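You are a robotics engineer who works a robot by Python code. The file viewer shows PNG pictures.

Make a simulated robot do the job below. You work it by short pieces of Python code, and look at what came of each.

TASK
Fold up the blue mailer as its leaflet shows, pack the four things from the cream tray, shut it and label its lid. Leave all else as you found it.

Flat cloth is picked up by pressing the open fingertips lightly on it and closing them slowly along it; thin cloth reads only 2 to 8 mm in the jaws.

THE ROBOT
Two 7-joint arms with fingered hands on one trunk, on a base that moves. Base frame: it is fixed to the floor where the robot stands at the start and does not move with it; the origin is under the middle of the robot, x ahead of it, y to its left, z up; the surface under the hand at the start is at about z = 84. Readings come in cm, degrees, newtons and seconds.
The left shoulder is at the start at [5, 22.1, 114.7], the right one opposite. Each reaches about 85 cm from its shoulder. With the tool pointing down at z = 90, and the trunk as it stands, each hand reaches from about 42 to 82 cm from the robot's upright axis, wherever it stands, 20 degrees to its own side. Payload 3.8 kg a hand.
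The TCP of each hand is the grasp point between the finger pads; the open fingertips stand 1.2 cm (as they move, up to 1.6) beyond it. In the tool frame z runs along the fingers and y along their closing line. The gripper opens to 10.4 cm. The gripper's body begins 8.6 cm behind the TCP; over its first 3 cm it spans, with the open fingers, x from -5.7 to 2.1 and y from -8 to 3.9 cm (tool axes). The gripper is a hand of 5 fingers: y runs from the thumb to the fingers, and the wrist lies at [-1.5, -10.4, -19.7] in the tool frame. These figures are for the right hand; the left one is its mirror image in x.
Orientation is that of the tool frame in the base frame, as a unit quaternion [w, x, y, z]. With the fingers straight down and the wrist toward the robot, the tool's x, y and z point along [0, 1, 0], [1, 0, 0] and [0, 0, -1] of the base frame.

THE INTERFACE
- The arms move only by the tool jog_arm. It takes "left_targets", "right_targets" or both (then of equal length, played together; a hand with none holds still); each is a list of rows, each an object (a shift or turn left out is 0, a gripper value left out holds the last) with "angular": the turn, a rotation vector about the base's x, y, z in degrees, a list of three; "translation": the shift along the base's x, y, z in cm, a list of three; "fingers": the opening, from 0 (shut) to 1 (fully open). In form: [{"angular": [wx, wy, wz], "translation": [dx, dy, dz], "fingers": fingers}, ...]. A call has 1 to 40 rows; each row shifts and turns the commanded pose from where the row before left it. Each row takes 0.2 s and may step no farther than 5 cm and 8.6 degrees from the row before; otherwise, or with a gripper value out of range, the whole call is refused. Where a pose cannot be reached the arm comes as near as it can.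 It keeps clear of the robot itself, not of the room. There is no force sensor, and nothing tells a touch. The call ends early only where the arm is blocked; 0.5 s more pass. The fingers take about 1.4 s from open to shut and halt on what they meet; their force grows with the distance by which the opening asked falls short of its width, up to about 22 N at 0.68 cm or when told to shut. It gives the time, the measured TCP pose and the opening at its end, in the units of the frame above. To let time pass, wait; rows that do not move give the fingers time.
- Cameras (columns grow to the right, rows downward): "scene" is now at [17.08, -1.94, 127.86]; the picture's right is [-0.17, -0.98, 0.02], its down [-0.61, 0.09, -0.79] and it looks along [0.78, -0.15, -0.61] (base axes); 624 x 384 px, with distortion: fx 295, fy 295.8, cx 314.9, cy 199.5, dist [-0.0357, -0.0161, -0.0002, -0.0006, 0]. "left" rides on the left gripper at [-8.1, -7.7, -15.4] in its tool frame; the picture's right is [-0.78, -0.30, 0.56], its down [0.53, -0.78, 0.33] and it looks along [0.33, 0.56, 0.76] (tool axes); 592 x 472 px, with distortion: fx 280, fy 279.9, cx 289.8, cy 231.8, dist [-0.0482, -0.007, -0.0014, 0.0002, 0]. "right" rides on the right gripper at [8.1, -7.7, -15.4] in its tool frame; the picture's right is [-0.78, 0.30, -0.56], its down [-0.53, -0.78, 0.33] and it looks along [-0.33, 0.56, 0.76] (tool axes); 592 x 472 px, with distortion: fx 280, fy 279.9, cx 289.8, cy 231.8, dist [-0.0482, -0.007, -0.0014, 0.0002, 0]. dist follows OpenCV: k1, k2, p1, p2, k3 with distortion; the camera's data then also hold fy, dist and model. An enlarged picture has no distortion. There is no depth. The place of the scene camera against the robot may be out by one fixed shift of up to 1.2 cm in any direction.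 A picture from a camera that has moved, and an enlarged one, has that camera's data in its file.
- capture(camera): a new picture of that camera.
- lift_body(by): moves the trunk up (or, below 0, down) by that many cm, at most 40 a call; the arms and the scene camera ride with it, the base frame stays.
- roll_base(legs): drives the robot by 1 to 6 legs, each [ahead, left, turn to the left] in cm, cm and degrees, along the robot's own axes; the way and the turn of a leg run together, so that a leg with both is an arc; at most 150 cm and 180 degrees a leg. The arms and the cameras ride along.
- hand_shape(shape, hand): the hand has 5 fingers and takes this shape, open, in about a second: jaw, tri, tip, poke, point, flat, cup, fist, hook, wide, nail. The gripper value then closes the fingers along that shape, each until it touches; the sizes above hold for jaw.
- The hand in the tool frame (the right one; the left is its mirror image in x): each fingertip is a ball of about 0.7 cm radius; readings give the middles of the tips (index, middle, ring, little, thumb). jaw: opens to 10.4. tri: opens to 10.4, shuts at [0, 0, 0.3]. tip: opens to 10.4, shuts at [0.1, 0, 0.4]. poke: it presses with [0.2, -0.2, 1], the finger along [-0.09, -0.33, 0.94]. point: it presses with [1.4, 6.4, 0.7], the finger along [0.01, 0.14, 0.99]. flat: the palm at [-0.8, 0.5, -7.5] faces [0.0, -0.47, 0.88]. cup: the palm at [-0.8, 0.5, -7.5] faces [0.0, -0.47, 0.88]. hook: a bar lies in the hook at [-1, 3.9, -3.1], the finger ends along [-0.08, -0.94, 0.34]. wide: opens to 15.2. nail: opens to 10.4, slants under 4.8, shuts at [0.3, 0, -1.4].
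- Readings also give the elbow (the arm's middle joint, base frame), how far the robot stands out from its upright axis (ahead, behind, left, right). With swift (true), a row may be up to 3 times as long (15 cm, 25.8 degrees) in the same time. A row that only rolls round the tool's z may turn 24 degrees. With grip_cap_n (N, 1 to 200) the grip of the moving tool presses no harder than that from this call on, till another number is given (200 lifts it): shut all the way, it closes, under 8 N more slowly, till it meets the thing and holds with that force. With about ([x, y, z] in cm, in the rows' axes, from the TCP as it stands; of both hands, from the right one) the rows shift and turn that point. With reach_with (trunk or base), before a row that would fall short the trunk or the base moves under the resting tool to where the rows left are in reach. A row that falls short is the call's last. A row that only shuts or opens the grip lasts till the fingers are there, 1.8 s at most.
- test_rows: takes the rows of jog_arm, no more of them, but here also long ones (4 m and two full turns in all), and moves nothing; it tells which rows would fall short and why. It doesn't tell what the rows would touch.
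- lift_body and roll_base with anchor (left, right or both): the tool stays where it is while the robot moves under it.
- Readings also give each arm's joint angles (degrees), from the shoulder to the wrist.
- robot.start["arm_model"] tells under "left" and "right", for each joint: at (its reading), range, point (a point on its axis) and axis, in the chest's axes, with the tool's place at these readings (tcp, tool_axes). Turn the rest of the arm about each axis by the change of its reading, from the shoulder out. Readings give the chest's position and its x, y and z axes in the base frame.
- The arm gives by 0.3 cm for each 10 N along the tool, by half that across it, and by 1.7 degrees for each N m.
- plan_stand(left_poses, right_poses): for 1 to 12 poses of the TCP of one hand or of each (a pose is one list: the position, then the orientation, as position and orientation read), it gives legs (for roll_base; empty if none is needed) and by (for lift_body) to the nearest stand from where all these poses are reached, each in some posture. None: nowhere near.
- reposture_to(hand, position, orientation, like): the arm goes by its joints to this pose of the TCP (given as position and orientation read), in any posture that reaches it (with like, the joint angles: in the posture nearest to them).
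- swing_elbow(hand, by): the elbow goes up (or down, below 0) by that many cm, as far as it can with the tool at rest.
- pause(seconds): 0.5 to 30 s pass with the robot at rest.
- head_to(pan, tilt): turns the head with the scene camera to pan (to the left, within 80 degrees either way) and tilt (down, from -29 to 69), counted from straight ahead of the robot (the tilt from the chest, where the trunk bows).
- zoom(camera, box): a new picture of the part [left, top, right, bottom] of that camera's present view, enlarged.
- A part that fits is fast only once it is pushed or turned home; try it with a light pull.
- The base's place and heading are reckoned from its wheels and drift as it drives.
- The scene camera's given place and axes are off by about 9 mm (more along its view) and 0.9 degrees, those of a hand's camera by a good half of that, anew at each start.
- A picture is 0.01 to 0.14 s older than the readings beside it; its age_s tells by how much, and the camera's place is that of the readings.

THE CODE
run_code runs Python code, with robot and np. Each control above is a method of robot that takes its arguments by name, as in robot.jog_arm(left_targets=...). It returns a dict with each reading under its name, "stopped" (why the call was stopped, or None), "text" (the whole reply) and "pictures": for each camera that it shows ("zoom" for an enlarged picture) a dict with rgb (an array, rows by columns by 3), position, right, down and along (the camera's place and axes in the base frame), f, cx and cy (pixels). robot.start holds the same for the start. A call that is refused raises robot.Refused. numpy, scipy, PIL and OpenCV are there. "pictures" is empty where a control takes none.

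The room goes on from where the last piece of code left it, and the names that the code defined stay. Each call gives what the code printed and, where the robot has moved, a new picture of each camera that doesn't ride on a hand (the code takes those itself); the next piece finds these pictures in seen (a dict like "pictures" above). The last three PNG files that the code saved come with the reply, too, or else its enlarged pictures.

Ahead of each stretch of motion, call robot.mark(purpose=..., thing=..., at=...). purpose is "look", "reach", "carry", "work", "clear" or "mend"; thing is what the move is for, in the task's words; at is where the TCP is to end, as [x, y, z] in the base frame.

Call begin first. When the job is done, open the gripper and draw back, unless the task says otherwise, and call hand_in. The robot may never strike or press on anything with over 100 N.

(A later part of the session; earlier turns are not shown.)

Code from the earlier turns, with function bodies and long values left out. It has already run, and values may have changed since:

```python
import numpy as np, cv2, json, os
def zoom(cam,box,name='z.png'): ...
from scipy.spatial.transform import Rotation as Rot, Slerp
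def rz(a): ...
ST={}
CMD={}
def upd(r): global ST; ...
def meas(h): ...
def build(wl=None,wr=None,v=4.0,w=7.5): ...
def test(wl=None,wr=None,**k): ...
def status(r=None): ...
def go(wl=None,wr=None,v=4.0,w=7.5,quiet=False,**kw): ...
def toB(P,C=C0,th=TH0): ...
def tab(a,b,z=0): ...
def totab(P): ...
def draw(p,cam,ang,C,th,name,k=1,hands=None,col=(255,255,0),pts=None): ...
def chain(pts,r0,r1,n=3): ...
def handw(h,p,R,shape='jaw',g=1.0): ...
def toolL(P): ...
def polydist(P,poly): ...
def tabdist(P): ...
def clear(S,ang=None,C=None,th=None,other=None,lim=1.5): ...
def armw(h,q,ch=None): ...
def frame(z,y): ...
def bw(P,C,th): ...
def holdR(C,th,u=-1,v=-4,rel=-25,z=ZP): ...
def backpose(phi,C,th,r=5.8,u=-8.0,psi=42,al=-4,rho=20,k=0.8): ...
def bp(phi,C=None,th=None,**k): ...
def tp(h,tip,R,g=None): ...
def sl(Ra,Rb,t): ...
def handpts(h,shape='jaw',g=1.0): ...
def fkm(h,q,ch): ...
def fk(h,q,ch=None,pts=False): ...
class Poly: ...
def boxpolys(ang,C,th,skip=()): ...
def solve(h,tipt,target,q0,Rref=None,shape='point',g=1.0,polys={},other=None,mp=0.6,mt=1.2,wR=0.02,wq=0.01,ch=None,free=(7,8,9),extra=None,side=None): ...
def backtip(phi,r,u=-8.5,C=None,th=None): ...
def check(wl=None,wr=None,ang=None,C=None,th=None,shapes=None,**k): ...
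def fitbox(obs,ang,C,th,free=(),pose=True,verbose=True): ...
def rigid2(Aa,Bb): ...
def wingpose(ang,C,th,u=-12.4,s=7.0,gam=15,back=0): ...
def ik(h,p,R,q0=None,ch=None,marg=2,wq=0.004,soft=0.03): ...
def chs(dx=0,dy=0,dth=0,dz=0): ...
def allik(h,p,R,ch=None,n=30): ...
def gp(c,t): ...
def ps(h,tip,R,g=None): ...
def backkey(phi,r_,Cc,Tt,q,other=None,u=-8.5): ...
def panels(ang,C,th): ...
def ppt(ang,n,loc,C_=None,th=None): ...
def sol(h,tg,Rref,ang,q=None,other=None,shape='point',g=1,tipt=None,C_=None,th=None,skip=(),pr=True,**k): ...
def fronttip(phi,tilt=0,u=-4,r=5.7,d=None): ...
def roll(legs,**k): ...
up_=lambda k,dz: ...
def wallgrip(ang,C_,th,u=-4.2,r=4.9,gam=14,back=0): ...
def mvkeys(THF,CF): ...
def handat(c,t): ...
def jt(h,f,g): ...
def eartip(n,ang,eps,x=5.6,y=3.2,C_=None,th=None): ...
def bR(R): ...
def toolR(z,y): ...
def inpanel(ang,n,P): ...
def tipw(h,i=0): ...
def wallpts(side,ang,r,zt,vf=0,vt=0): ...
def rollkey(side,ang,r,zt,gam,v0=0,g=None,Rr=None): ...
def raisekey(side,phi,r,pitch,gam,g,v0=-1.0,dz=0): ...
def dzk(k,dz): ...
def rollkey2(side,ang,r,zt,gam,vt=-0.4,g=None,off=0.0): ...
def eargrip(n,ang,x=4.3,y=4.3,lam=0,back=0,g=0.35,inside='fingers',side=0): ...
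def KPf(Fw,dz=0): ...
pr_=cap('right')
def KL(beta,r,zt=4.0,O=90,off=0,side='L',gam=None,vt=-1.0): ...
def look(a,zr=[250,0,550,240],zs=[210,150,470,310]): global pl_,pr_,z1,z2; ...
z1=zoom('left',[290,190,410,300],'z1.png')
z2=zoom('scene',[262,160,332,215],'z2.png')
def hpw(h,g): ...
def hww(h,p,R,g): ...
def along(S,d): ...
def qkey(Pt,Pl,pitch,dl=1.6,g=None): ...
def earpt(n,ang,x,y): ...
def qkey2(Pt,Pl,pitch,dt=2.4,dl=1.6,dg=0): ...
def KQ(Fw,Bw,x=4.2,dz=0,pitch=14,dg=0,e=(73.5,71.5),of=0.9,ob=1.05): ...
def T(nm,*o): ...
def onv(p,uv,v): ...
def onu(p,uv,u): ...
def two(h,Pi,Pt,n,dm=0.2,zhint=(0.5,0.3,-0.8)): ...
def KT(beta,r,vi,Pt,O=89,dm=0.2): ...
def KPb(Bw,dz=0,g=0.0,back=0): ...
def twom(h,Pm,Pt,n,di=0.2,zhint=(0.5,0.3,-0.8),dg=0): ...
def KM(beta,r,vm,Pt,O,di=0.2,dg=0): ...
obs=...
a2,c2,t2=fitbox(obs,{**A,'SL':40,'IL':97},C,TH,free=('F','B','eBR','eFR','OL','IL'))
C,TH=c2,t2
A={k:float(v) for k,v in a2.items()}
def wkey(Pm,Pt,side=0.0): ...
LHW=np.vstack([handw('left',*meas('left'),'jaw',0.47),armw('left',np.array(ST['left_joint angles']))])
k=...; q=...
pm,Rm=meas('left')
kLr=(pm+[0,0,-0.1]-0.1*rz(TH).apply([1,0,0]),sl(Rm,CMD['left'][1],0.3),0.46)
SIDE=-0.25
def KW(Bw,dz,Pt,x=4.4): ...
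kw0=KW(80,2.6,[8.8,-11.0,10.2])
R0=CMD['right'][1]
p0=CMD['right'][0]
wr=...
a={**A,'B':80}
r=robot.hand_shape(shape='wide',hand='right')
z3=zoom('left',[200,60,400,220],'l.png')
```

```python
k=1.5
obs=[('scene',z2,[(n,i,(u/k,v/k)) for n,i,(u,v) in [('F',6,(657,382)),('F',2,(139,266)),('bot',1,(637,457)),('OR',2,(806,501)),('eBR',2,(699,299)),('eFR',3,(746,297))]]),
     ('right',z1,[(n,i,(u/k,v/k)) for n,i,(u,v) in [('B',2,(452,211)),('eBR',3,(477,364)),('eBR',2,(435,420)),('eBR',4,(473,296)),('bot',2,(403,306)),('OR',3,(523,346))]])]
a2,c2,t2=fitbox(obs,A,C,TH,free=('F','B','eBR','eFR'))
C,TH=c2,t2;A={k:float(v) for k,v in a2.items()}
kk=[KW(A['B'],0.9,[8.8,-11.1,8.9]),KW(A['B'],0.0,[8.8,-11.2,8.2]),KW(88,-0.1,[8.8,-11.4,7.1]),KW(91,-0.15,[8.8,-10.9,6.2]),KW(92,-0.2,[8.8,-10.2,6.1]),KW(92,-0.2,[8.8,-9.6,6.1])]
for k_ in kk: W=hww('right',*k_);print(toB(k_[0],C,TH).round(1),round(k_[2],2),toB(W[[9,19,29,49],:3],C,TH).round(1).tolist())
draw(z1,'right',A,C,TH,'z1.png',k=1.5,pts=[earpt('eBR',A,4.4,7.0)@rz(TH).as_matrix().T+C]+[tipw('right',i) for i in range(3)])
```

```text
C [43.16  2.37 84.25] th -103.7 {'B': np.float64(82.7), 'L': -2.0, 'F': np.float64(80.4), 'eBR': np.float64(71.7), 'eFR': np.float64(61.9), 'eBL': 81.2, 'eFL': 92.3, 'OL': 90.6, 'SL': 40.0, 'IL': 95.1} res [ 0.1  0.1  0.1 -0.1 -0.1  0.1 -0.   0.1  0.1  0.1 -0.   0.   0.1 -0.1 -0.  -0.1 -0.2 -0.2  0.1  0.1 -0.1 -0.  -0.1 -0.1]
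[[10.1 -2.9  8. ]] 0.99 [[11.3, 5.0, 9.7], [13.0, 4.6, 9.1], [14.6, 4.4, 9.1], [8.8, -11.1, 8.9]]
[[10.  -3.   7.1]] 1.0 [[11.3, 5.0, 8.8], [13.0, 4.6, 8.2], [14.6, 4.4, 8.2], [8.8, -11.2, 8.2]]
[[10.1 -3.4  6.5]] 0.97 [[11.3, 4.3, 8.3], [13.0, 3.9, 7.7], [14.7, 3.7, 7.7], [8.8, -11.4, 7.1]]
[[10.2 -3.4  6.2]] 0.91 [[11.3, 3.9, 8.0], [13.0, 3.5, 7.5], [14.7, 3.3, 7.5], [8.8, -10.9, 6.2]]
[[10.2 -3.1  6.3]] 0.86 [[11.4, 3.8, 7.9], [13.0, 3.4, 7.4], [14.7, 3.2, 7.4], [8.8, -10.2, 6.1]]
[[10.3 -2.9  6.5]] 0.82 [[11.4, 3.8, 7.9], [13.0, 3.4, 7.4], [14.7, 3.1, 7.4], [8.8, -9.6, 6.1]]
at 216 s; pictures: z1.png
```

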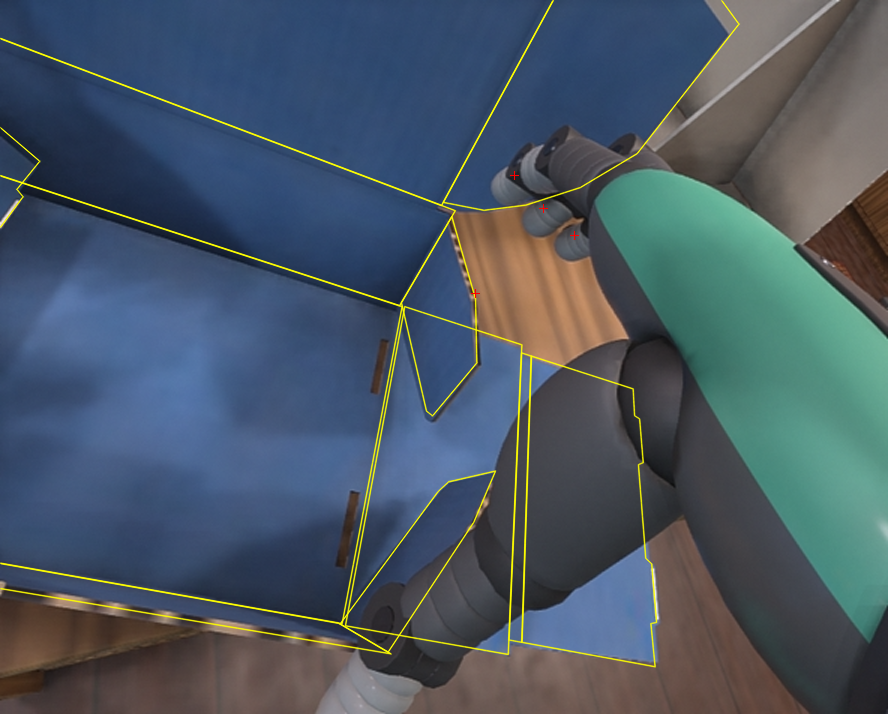

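```python
off=-0.2*rz(TH).apply([1,0,0])+np.array([0,0,-0.1])
kk=[KW(A['B'],0.8,[8.8,-10.8,8.9],4.05),KW(A['B'],0.0,[8.8,-10.9,8.3],4.05),KW(88,-0.1,[8.8,-11.3,7.2],4.05),KW(91,-0.1,[8.8,-10.9,6.2],4.05),KW(92,-0.1,[8.8,-10.2,6.1],4.05),KW(92,-0.1,[8.8,-9.7,6.1],4.05)]
kk=[(k_[0]+off,k_[1],k_[2],2) for k_ in kk]
robot.mark(purpose='work',thing='front wall and back right ear of the blue mailer (both long walls upright)',at=[float(x) for x in kk[-1][0]])
go(None,kk)
for i in range(5): print(i,toB(tipw('right',i),C,TH).round(2))
A.update({'B':91,'F':89})
look(A,zr=[100,100,480,460]);z3=zoom('left',[230,60,470,350],'l.png');draw(z3,'left',A,C,TH,'l.png',k=1.5)
```

```text
left [40.59 13.06 88.83] err [ 0.06 -0.16  0.12] rot err [ 0.  -0.4 -0.1] w 4.84 J [94.3, 38.5, -96.9, 75.4, 132.1, -72.6, -73.7] elb [19.89, 40.85, 112.99]
right [38.11 -6.91 90.88] err [-0.03 -0.21  0.27] rot err [-0.1 -0.2 -0.1] w 12.84 J [42.1, 33.8, -48.2, 128.9, 7.5, -102.3, 82.2] elb [11.05, -33.43, 94.57]
t 218.8 chest [-8.85, 3.11, 115.4] base [-10.08, 3.19, 0.2] stopped None
0 [[11.14  3.73  7.92]]
1 [[12.97  3.89  7.72]]
2 [[14.49  3.38  7.52]]
3 [[16.06  2.26  8.91]]
4 [[ 8.82 -8.83  5.9 ]]
at 219 s; pictures: scene, z1.png, z2.png, l.png
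```

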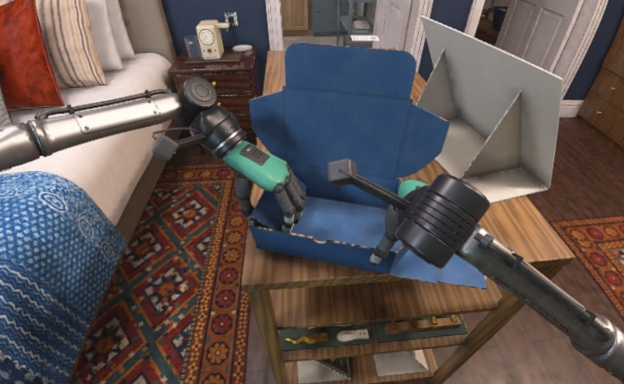

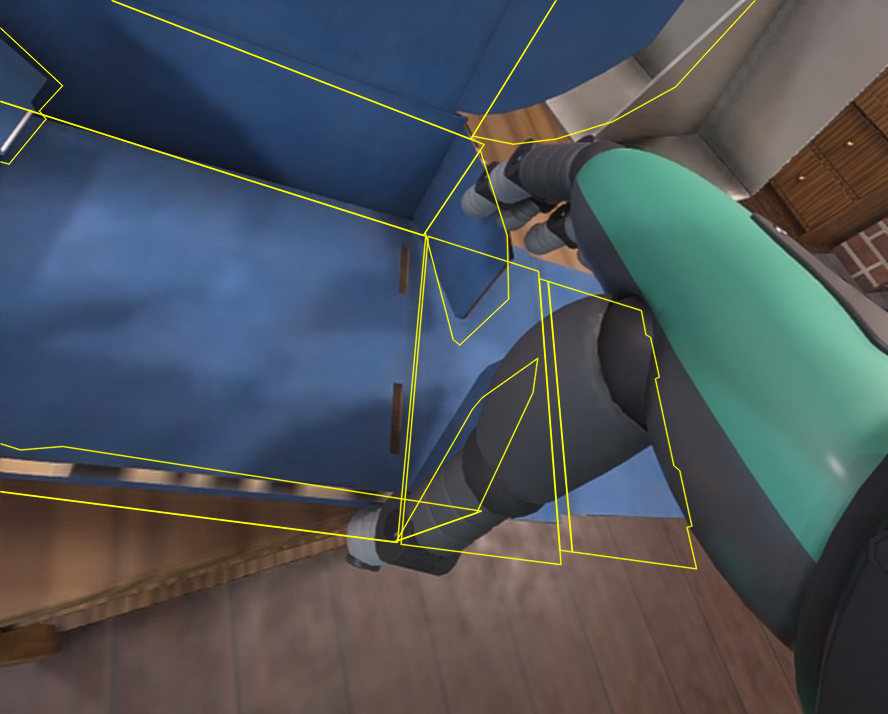

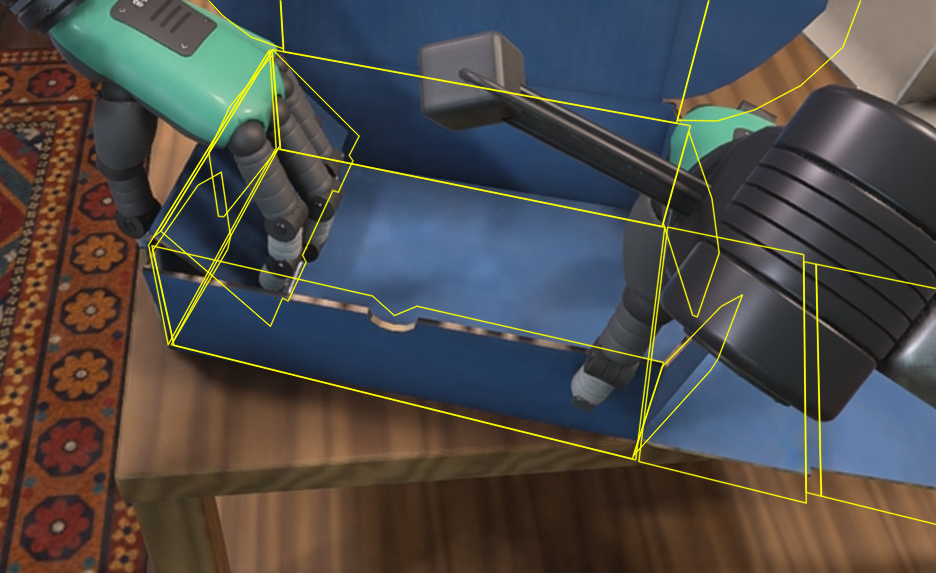

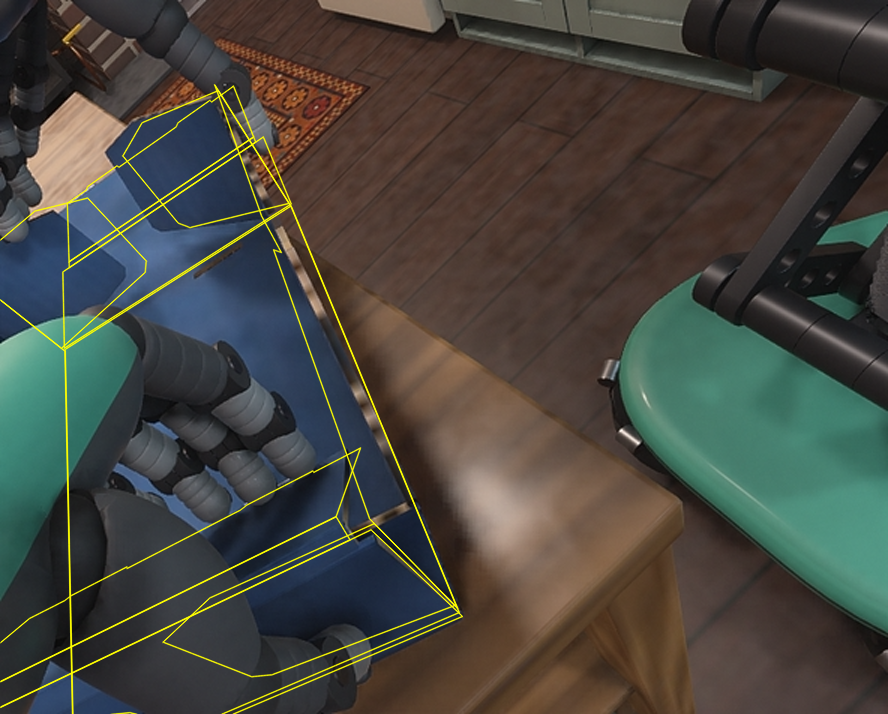

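```python
k=1.5
obs=[('scene',z2,[(n,i,(u/k,v/k)) for n,i,(u,v) in [('F',6,(664,366)),('F',2,(145,269)),('bot',1,(645,440)),('B',2,(678,103)),('IL',2,(347,132))]]),
     ('right',z1,[(n,i,(u/k,v/k)) for n,i,(u,v) in [('B',2,(470,116)),('eBR',3,(511,256)),('eBR',2,(463,317)),('bot',2,(420,221)),('IL',2,(48,77)),('IR',11,(690,517))]])]
obs[1][2].pop()
a2,c2,t2=fitbox(obs,A,C,TH,free=('F','B','eBR','IL'))
C,TH=c2,t2;A={k:float(v) for k,v in a2.items()}
draw(z1,'right',A,C,TH,'z1.png',k=1.5,pts=[tipw('right',i) for i in range(5)]);draw(z3,'left',A,C,TH,'l.png',k=1.5)
for i in range(5): print(i,toB(tipw('right',i),C,TH).round(2),inpanel(A,'eBR',tipw('right',i)).round(2))
for i in range(5): print(i,toB(tipw('left',i),C,TH).round(2),inpanel(A,'IL',tipw('left',i)).round(2))
z4=zoom('right',[270,140,370,260],'z4.png')
```

```text
C [43.65  2.48 84.25] th -100.8 {'B': np.float64(85.6), 'L': -2.0, 'F': np.float64(80.0), 'eBR': np.float64(70.3), 'eFR': 61.9, 'eBL': 81.2, 'eFL': 92.3, 'OL': 90.6, 'SL': 40.0, 'IL': np.float64(95.5)} res [ 0.2  0.  -0.  -0.1 -0.2  0.1  0.1 -0.   0.1  0.   0.1 -0.  -0.   0.  -0.  -0.1 -0.2 -0.1 -0.   0.1]
0 [[11.5   2.7   7.92]] [-7.51  5.35  1.92]
1 [[13.34  2.77  7.72]] [-7.32  5.9   0.16]
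2 [[14.83  2.19  7.52]] [-7.07  6.93 -1.05]
3 [[16.35  0.99  8.91]] [-8.37  8.67 -2.04]
4 [[ 8.57 -9.72  5.9 ]] [-4.55 15.88  8.81]
0 [[-6.72 -5.77  4.46]] [-5.77  5.64 -0.93]
1 [[-6.67 -4.06  4.32]] [-4.06  5.78 -0.86]
2 [[-6.45 -2.48  4.51]] [-2.48  5.8  -1.15]
3 [[-6.47 -0.69  5.43]] [-0.69  5.12 -1.77]
4 [[-12.92  -4.93   4.07]] [-4.93  1.63  3.82]
at 219 s; pictures: z1.png, l.png, z4.png
```

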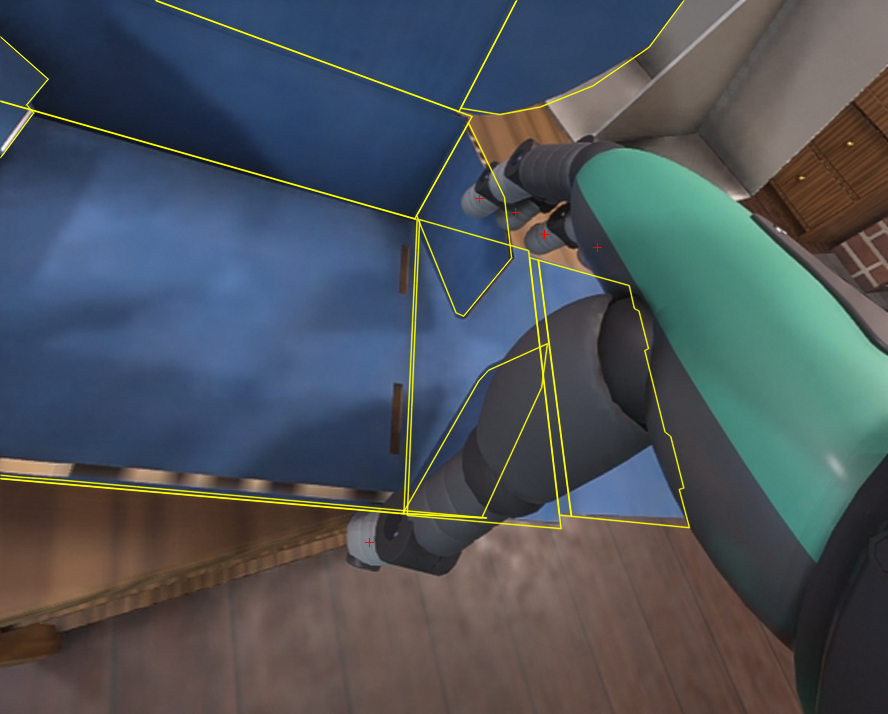

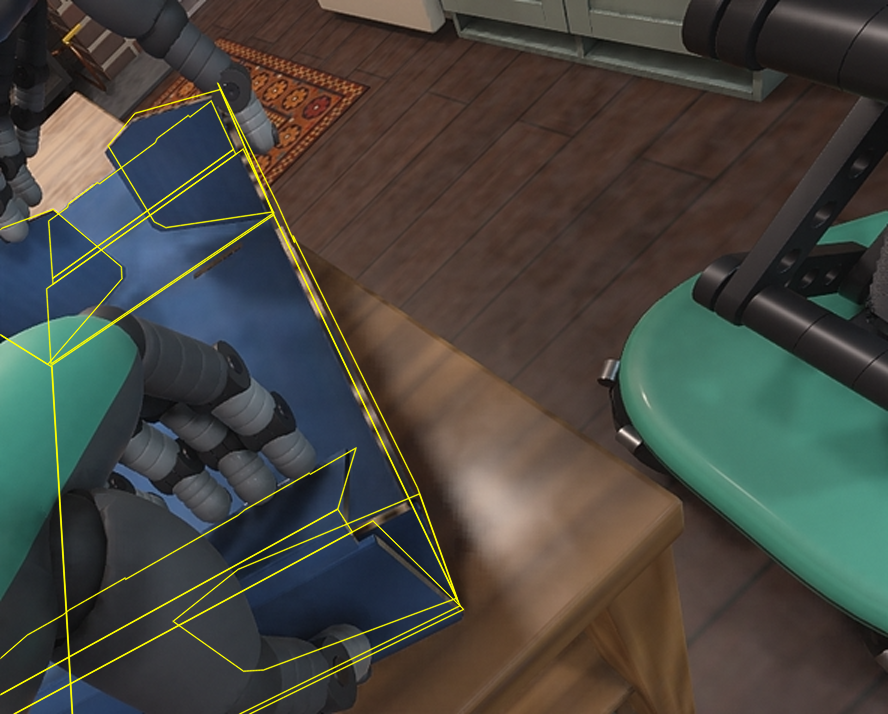

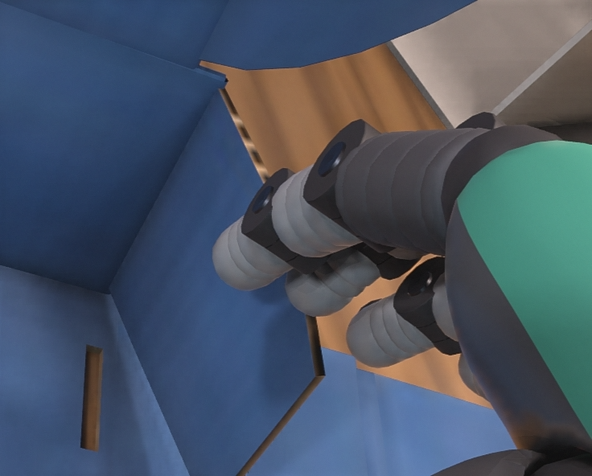

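```python
udir=rz(TH).apply([1,0,0]);vdir=rz(TH).apply([0,1,0])
kL2=(CMD['left'][0]+0.5*udir+[0,0,0.35],CMD['left'][1],CMD['left'][2]+0.095)
Wc=hww('right',*CMD['right']);Pm=toB(Wc[19,:3],C,TH)[0];Pt=toB(Wc[49,:3],C,TH)[0];print(Pm,Pt)
k1=wkey(Pm+[-0.1,-0.35,-0.5],Pt+[0,0.1,0],SIDE);k2=wkey(Pm+[-0.15,-0.7,-1.0],Pt+[0,0.4,-0.1],SIDE);k3=wkey(Pm+[-0.15,-0.8,-1.1],Pt+[0,1.2,-0.15],SIDE)
print(k1[2],k2[2],k3[2],CMD['right'][2],np.degrees((k1[1]*CMD['right'][1].inv()).magnitude()))
robot.mark(purpose='work',thing='front wall and back right ear of the blue mailer (both long walls upright)',at=[float(x) for x in k3[0]])
go([kL2+(3,),None,None,None],[None,k1+(2,),k2+(2,),k3+(3,)])
for i in range(5): print(i,toB(tipw('right',i),C,TH).round(2))
A.update({'B':92,'F':88,'SL':45,'IL':80})
look(A,zr=[100,100,480,460]);z3=zoom('left',[230,60,470,350],'l.png');draw(z3,'left',A,C,TH,'l.png',k=1.5)
```

```text
[13.05  2.65  7.36] [  8.3  -10.58   6.  ]
0.808314973807106 0.7632512516149363 0.7047121803642569 0.8428972102102805 1.9333037305908063
left [40.53 12.55 89.1 ] err [ 0.09 -0.18  0.04] rot err [ 0.1 -0.4 -0.1] w 5.75 J [94.6, 38.1, -96.7, 75.8, 131.9, -72.4, -72.8] elb [19.57, 40.48, 113.03]
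right [38.28 -6.87 90.86] err [ 0.1  -0.08  0.21] rot err [-0.  -0.  -0.3] w 10.65 J [42.5, 32.1, -46.0, 127.0, 10.7, -104.8, 82.3] elb [11.29, -32.91, 94.3]
t 221.5 chest [-8.8, 3.09, 115.4] base [-10.08, 3.19, 0.2] stopped None
0 [[11.46  2.47  7.07]]
1 [[12.92  2.01  6.49]]
2 [[14.57  1.47  6.49]]
3 [[16.38  0.65  7.96]]
4 [[ 8.34 -9.45  6.06]]
at 222 s; pictures: scene, z1.png, z2.png, l.png
```

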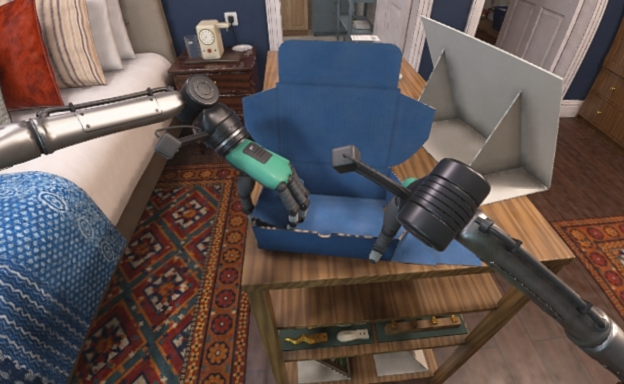

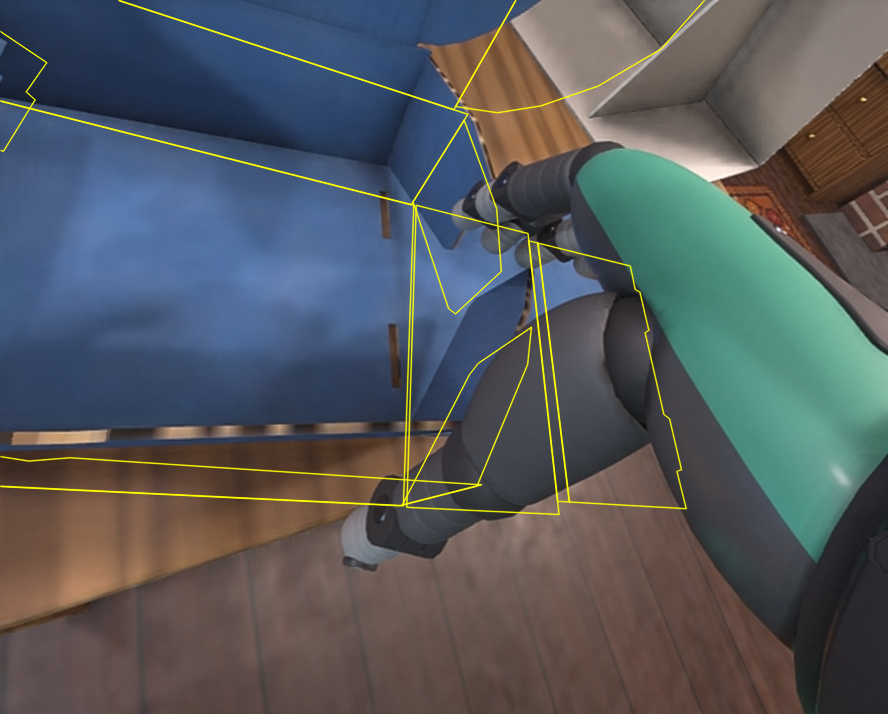

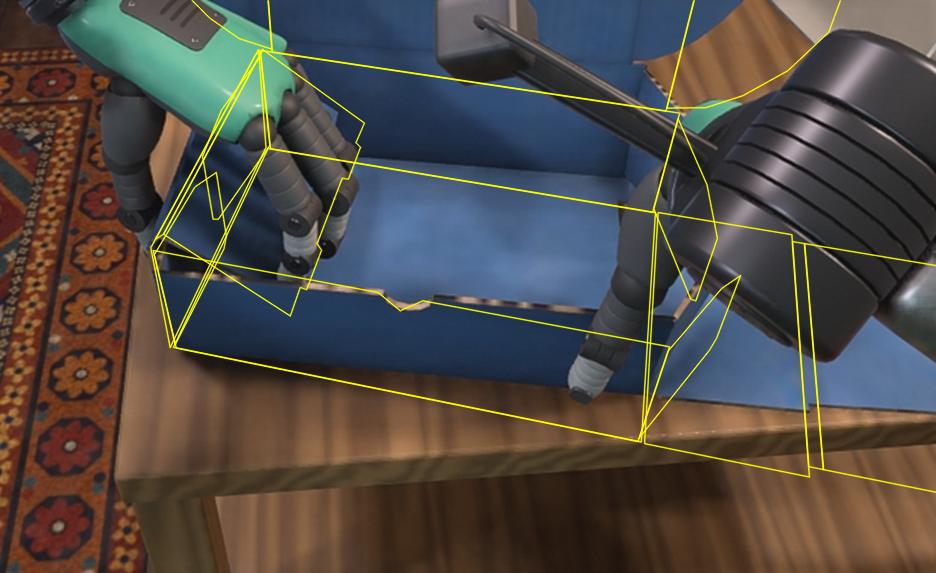

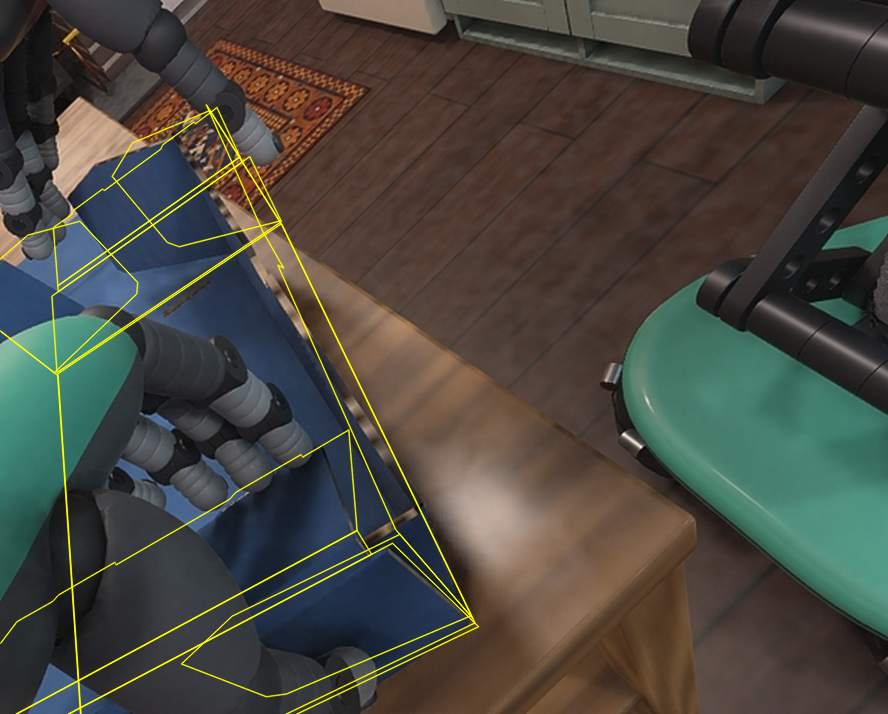

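```python
k=1.5
obs=[('scene',z2,[(n,i,(u/k,v/k)) for n,i,(u,v) in [('F',6,(676,315)),('F',2,(157,265)),('bot',0,(176,344)),('B',2,(645,62)),('bot',2,(627,176))]]),
     ('right',z1,[(n,i,(u/k,v/k)) for n,i,(u,v) in [('B',2,(429,49)),('eBR',2,(452,249)),('bot',2,(387,165)),('eFR',3,(529,272))]]),
     ('left',z3,[(n,i,(u/k,v/k)) for n,i,(u,v) in [('F',2,(413,507)),('OL',3,(390,549)),('IL',0,(358,536))]])]
a2,c2,t2=fitbox(obs,A,C,TH,free=('F','B','eBR','eFR','OL','SL'))
C,TH=c2,t2;A={k:float(v) for k,v in a2.items()}
draw(z1,'right',A,C,TH,'z1.png',k=1.5,pts=[tipw('right',i) for i in range(5)]);draw(z2,'scene',A,C,TH,'z2.png',k=1.5)
for i in range(5): print(i,toB(tipw('right',i),C,TH).round(2))
for i in range(5): print(i,toB(tipw('left',i),C,TH).round(2),inpanel(A,'IL',tipw('left',i)).round(2))
z4=zoom('left',[295,240,395,330],'z4.png')
```

```text
C [45.12  2.96 84.25] th -94.4 {'B': np.float64(82.5), 'L': -2.0, 'F': np.float64(81.8), 'eBR': np.float64(66.9), 'eFR': np.float64(58.6), 'eBL': 81.2, 'eFL': 92.3, 'OL': np.float64(88.3), 'SL': np.float64(81.0), 'IL': 80} res [-0.1 -0.1 -0.2 -0.1  0.1  0.1  0.1  0.2  0.   0.1  0.1 -0.  -0.  -0.2  0.  -0.1 -0.   0.   0.1 -0.   0.  -0.  -0.   0. ]
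0 [[12.25 -0.26  7.07]]
1 [[13.65 -0.87  6.49]]
2 [[15.24 -1.6   6.49]]
3 [[16.94 -2.61  7.96]]
4 [[  7.82 -11.75   6.06]]
0 [[-5.69 -6.41  4.84]] [-6.41  4.52 -4.37]
1 [[-5.56 -4.86  4.68]] [-4.86  4.71 -4.44]
2 [[-5.08 -3.23  4.76]] [-3.23  4.81 -4.92]
3 [[-4.89 -1.46  5.66]] [-1.46  4.04 -5.42]
4 [[-12.83  -4.87   4.25]] [-4.87  2.54  2.51]
at 222 s; pictures: z1.png, z2.png, z4.png
```

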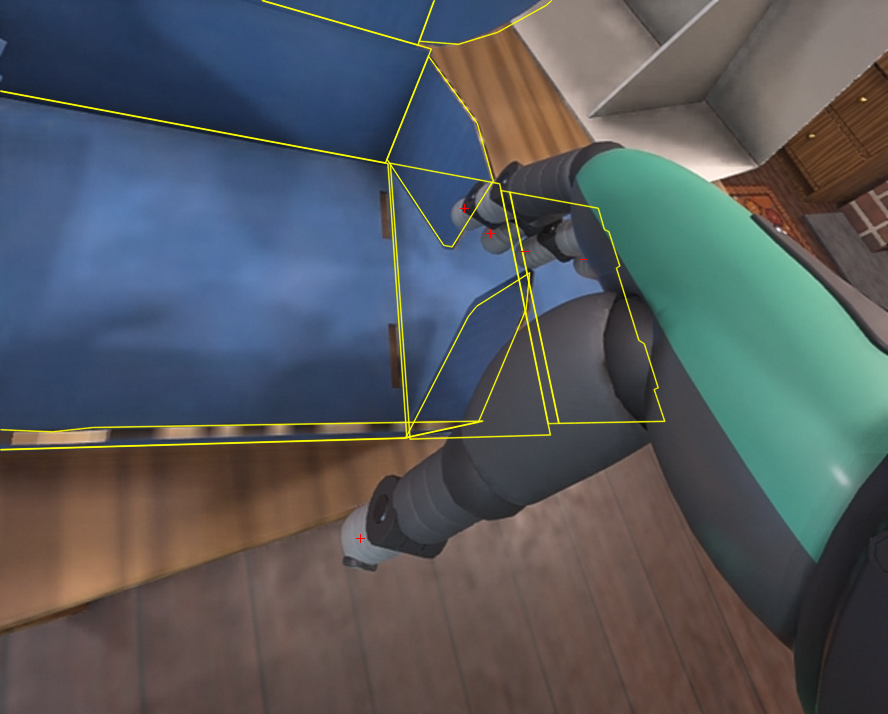

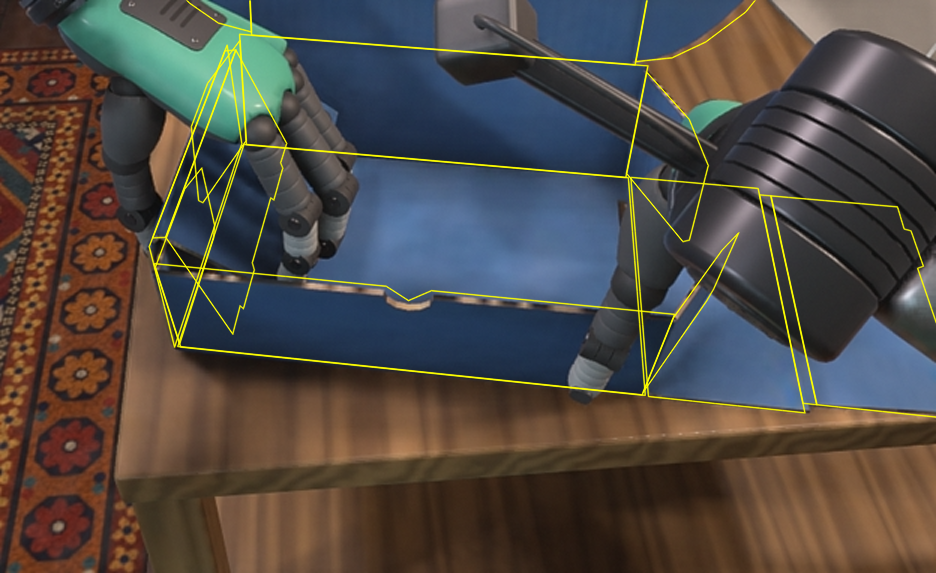

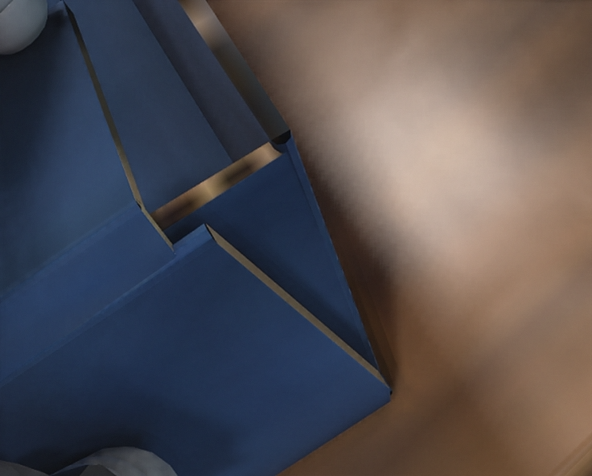

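```python
A.update({'SL':45,'IL':80,'F':81.3})
F0,E0=A['F'],A['eFR']
def KPf(Fw,e,dz=0,g=0.0,back=0):
    k=eargrip('eFR',{**A,'F':Fw,'eFR':e},x=4.3,y=4.3,lam=5,g=g,back=back);return (k[0]+[0,0,dz],k[1],g)
kp=KPf(F0,E0,g=0.21);kp0=KPf(F0,E0,g=0.22,back=4.4);R0=CMD['right'][1];p0=CMD['right'][0]
print(toB(p0,C,TH),toB(kp0[0],C,TH),toB(kp[0],C,TH),np.degrees((kp[1]*R0.inv()).magnitude()))
wr=[(p0+[0,0,3.4],R0,0.62,2),(bw([12.5,-5.4,10.6],C,TH),sl(R0,kp[1],0.5),0.35),kp0,kp]
rows,poses=build(None,wr)
for p_,R_,g_ in poses['right']: s=clear(hww('right',p_,R_,g_),A,C,TH,LHW,lim=0.9);print(toB(p_,C,TH).round(1),round(g_,2),s) if s else None
test(None,wr+[KPf(86,68),KPf(91,78)])
```

```text
[[10.25 -6.17  6.4 ]] [[13.65 -5.87  9.08]] [[13.85 -4.89  4.8 ]] 83.99824058222909
[[10.3 -6.2  8.1]] 0.66 eFR:0.7(ring9)
20 rows: every row is in reach
right fingertips at the last pose, as now bent (base frame): [[41.8, -3.4, 88.4], [43.4, -3.9, 88.4], [45.0, -4.3, 88.9], [46.3, -4.9, 90.9], [38.9, -15.4, 88.6]]
at 222 s; pictures: scene
```

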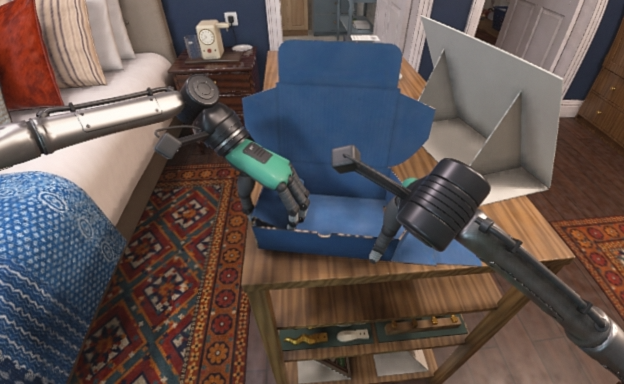

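```python
wr[0]=(p0+[0,0,3.4],R0,0.70,2)
robot.mark(purpose='mend',thing='front right ear of the blue mailer (to hold the front wall upright)',at=[float(x) for x in kp[0]])
go(None,wr+[(None,None,0.0)],quiet=True)
robot.mark(purpose='work',thing='front wall of the blue mailer (upright by its right ear)',at=[float(x) for x in KPf(91,72)[0]])
go(None,[KPf(86,65)+(2,),KPf(91,72,-0.1)+(2,)])
print(ST['right_fingertips'])
A.update({'F':90,'eFR':72})
look(A,zr=[200,0,560,300]);z3=zoom('left',[270,200,420,350],'l.png');draw(z3,'left',A,C,TH,'l.png',k=1.5)
```

```text
left [40.53 12.6  89.1 ] err [ 0.09 -0.13  0.04] rot err [ 0.2 -0.3 -0.1] w 5.53 J [94.5, 38.1, -96.7, 75.8, 131.9, -72.5, -72.9] elb [19.96, 40.88, 112.74]
right [40.34 -9.83 88.64] err [-0.13 -0.16  0.26] rot err [-0.1  0.  -0. ] w 0.01 J [52.7, 47.7, -44.4, 106.3, 76.1, -70.4, -26.3] elb [11.48, -39.38, 101.42]
t 228.7 chest [-8.8, 3.11, 115.42] base [-10.07, 3.19, 0.2] stopped None
[[0.61, 0.69, 0.39], [-1.14, 0.52, 0.21], [-2.7, 0.3, 0.01], [-4.24, 0.3, -1.22], [0.07, -0.56, 0.33]]
at 229 s; pictures: scene, z1.png, z2.png, l.png
```

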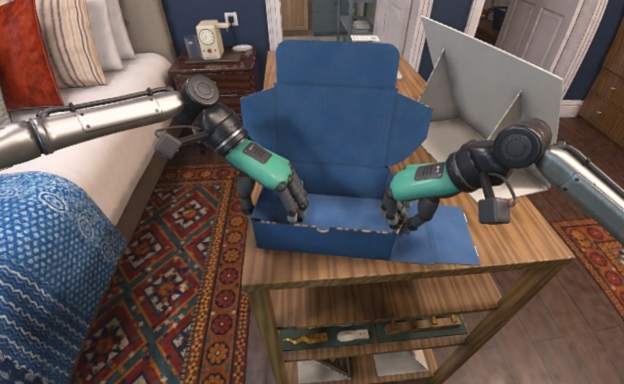

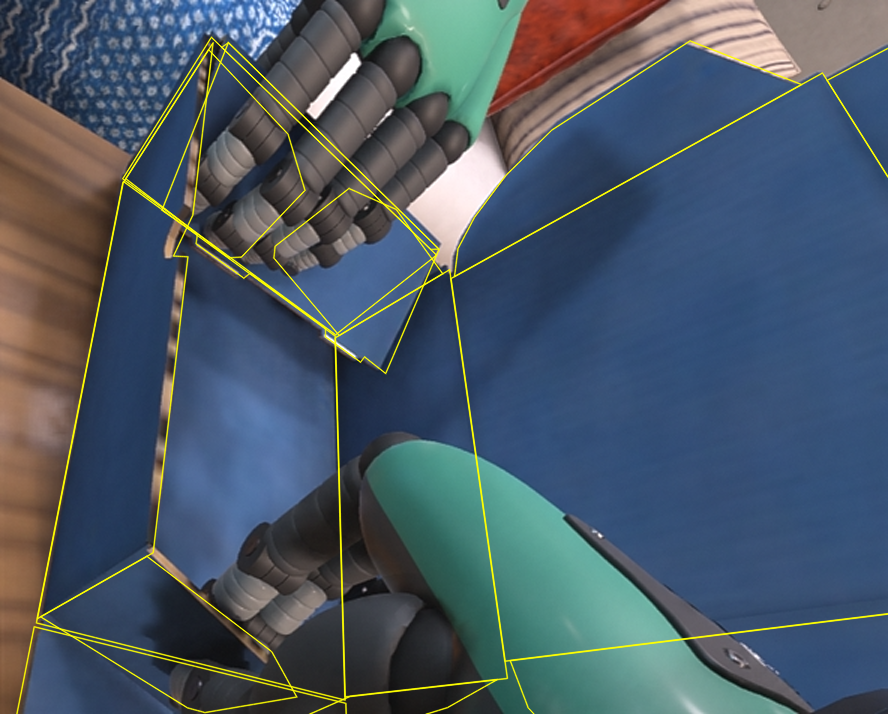

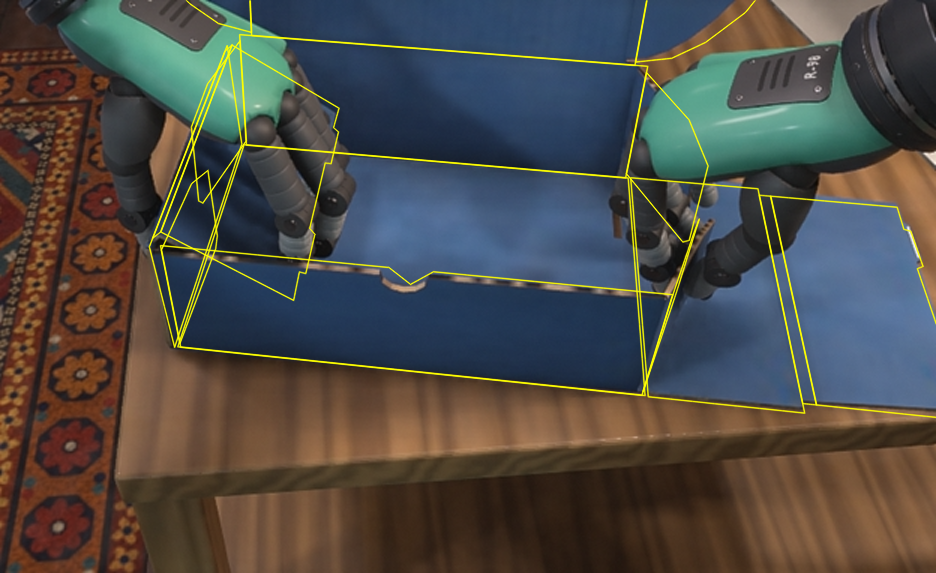

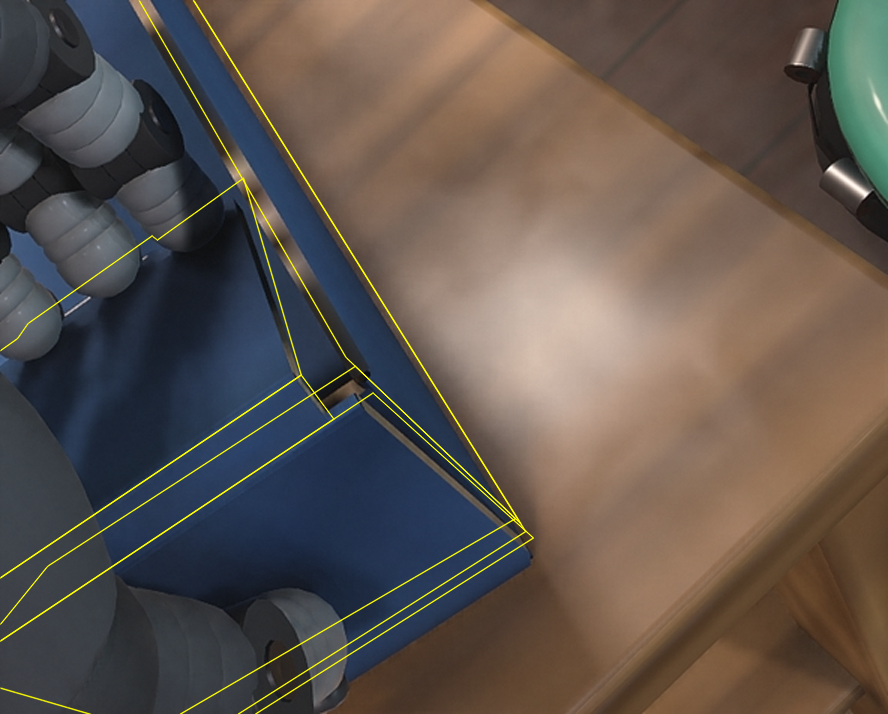

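```python
C=bw([-0.1,0,0],C,TH)
wl=[]
for b,r,zt in[(132,5.9,4.0),(143,5.5,3.8),(154,5.1,3.6),(165,4.8,3.4),(176,4.6,3.2)]:
    k,a=KM(b,r,-4.2,[-12.72,-5.15,zt],90,di=-0.02);wl.append(k);W=handw('left',k[0],k[1],'jaw',k[2])
    print(toB(k[0],C,TH).round(1),round(k[2],2),(rz(-TH)*k[1]).as_matrix()[:,2].round(2),(rz(-TH)*k[1]).as_matrix()[:,1].round(2),clear(W,{**A,**a},C,TH,lim=1))
def extra(r): return [l for l in r['text'].split('\n') if not any(l.startswith(s) for s in ('left_','right_','time','chest','robot x','head','trunk','stands','left joints','right joints'))]
robot.mark(purpose='work',thing='left inner wall of the blue mailer (out against the ears)',at=[float(x) for x in wl[-1][0]])
r=go([k+(2,) for k in wl]+[(None,None,0.0)],None)
print(extra(r))
A.update({'OL':90,'SL':70,'IL':108})
for i in range(5): print(i,toB(tipw('left',i),C,TH).round(2))
look(A,zr=[200,0,500,240]);z3=zoom('left',[270,200,420,350],'l.png')
```

```text
[[-9.5 -5.2  4.5]] 0.49 [ 0.08  0.02 -1.  ] [ 1.   -0.02  0.08] F:0.7(idx4) eFL:0.4(thumb9) OL:-0.0(thumb9) SL:0.2(thumb4) IL:-0.0(idx9)
[[-9.9 -5.2  4.1]] 0.4 [ 0.02  0.01 -1.  ] [ 1.   -0.03  0.02] F:0.7(idx3) eFL:0.4(thumb9) OL:-0.0(thumb9) SL:0.3(thumb4) IL:-0.0(idx9)
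[[-10.4  -5.2   3.8]] 0.3 [-0.02 -0.01 -1.  ] [ 1.   -0.03 -0.02] F:0.7(idx3) eFL:0.4(thumb9) OL:-0.0(thumb9) SL:0.5(thumb4) IL:-0.0(idx9)
[[-10.8  -5.2   3.6]] 0.21 [-0.04 -0.05 -1.  ] [ 1.   -0.04 -0.04] F:0.9(idx3) eFL:0.4(thumb9) OL:-0.0(thumb9) SL:0.8(thumb4) IL:-0.0(idx9)
[[-11.3  -5.1   3.5]] 0.13 [ 0.03 -0.28 -0.96] [ 1.   -0.02  0.04] eFL:0.4(thumb9) OL:-0.0(thumb9) IL:-0.0(idx9)
left [41.01 14.01 88.47] err [ 0.11 -0.69  0.72] rot err [-1.3 -0.8 -0.2] w 4.08 J [93.3, 36.0, -97.1, 68.4, 134.1, -76.6, -68.2] elb [20.42, 39.74, 112.4]
right [40.4  -9.78 88.83] err [-0.07 -0.11  0.45] rot err [ 0.3 -0.  -0.2] w 0.01 J [52.4, 47.7, -44.4, 106.5, 75.9, -70.0, -26.1] elb [11.16, -39.29, 101.07]
t 231.2 chest [-8.93, 2.91, 115.35] base [-10.08, 3.19, 0.2] stopped None
[]
0 [[-8.24 -5.66  4.24]]
1 [[-7.7  -4.07  3.82]]
2 [[-7.73 -2.35  3.78]]
3 [[-8.07 -0.56  4.37]]
4 [[-13.19  -5.12   3.97]]
at 231 s; pictures: scene, z1.png, z2.png, l.png
```

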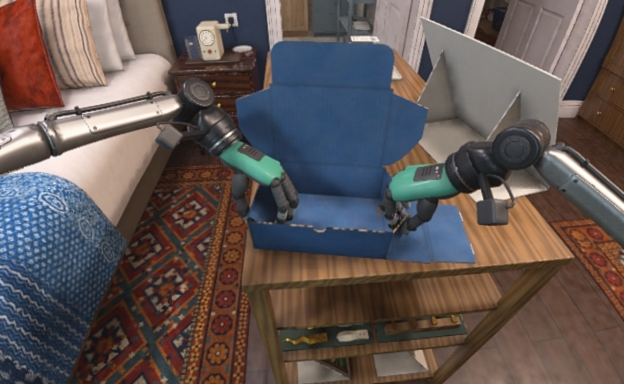

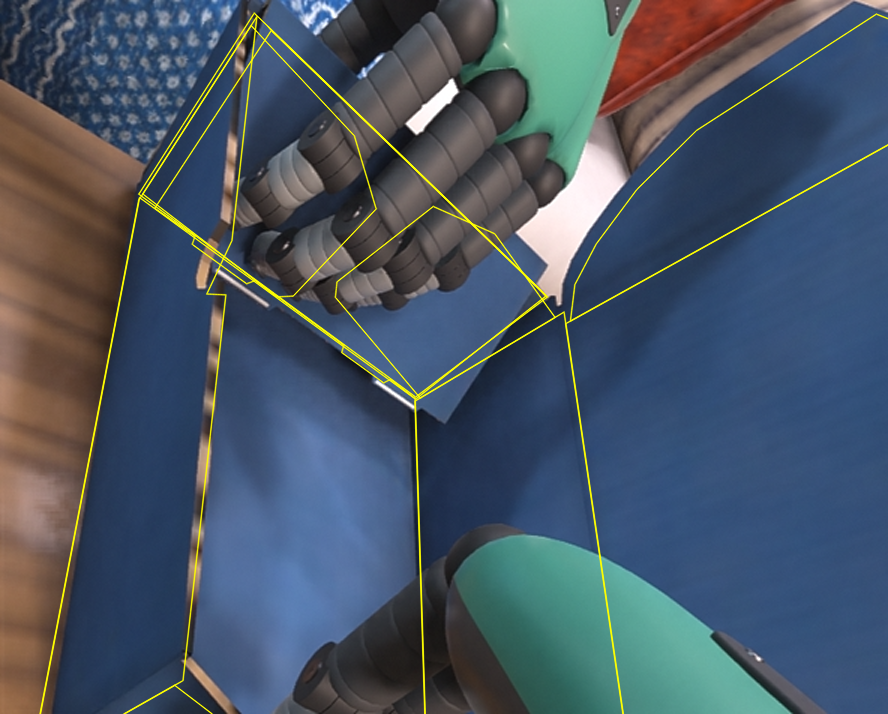

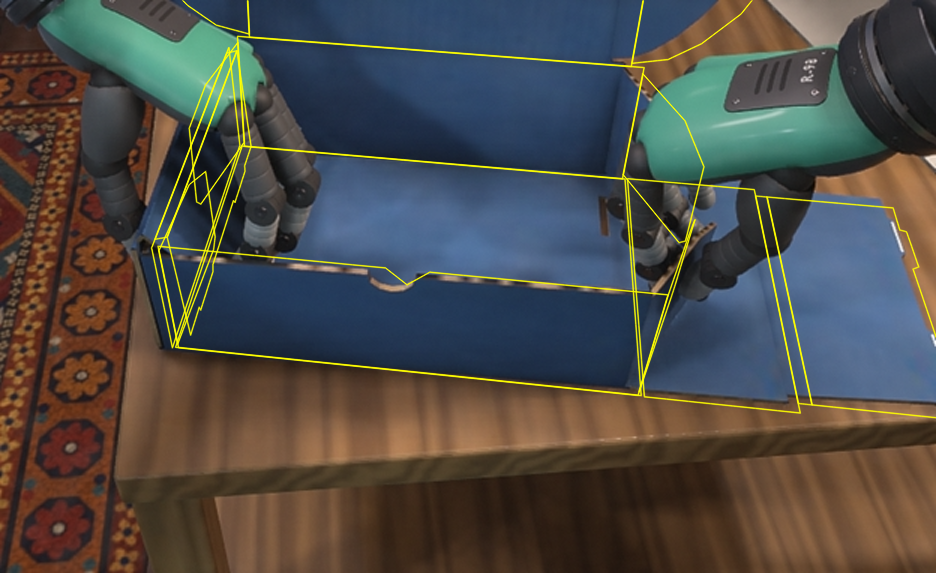

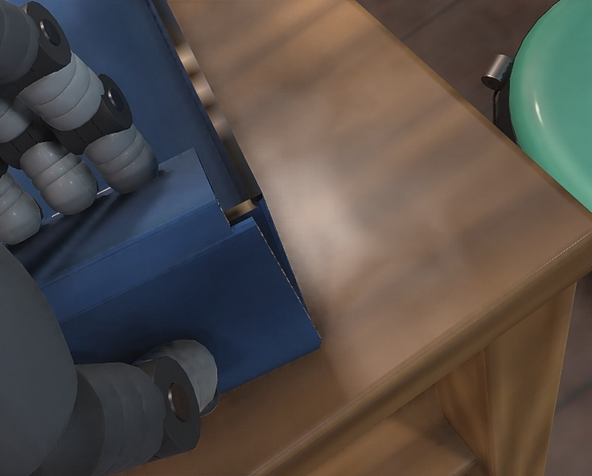

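```python
zl=zoom('left',[305,245,365,295],'z1.png');zs=zoom('scene',[240,205,280,240],'z2.png');zr=zoom('right',[345,60,415,125],'z3.png')
```

```text
at 231 s; pictures: z1.png, z2.png, z3.png
```

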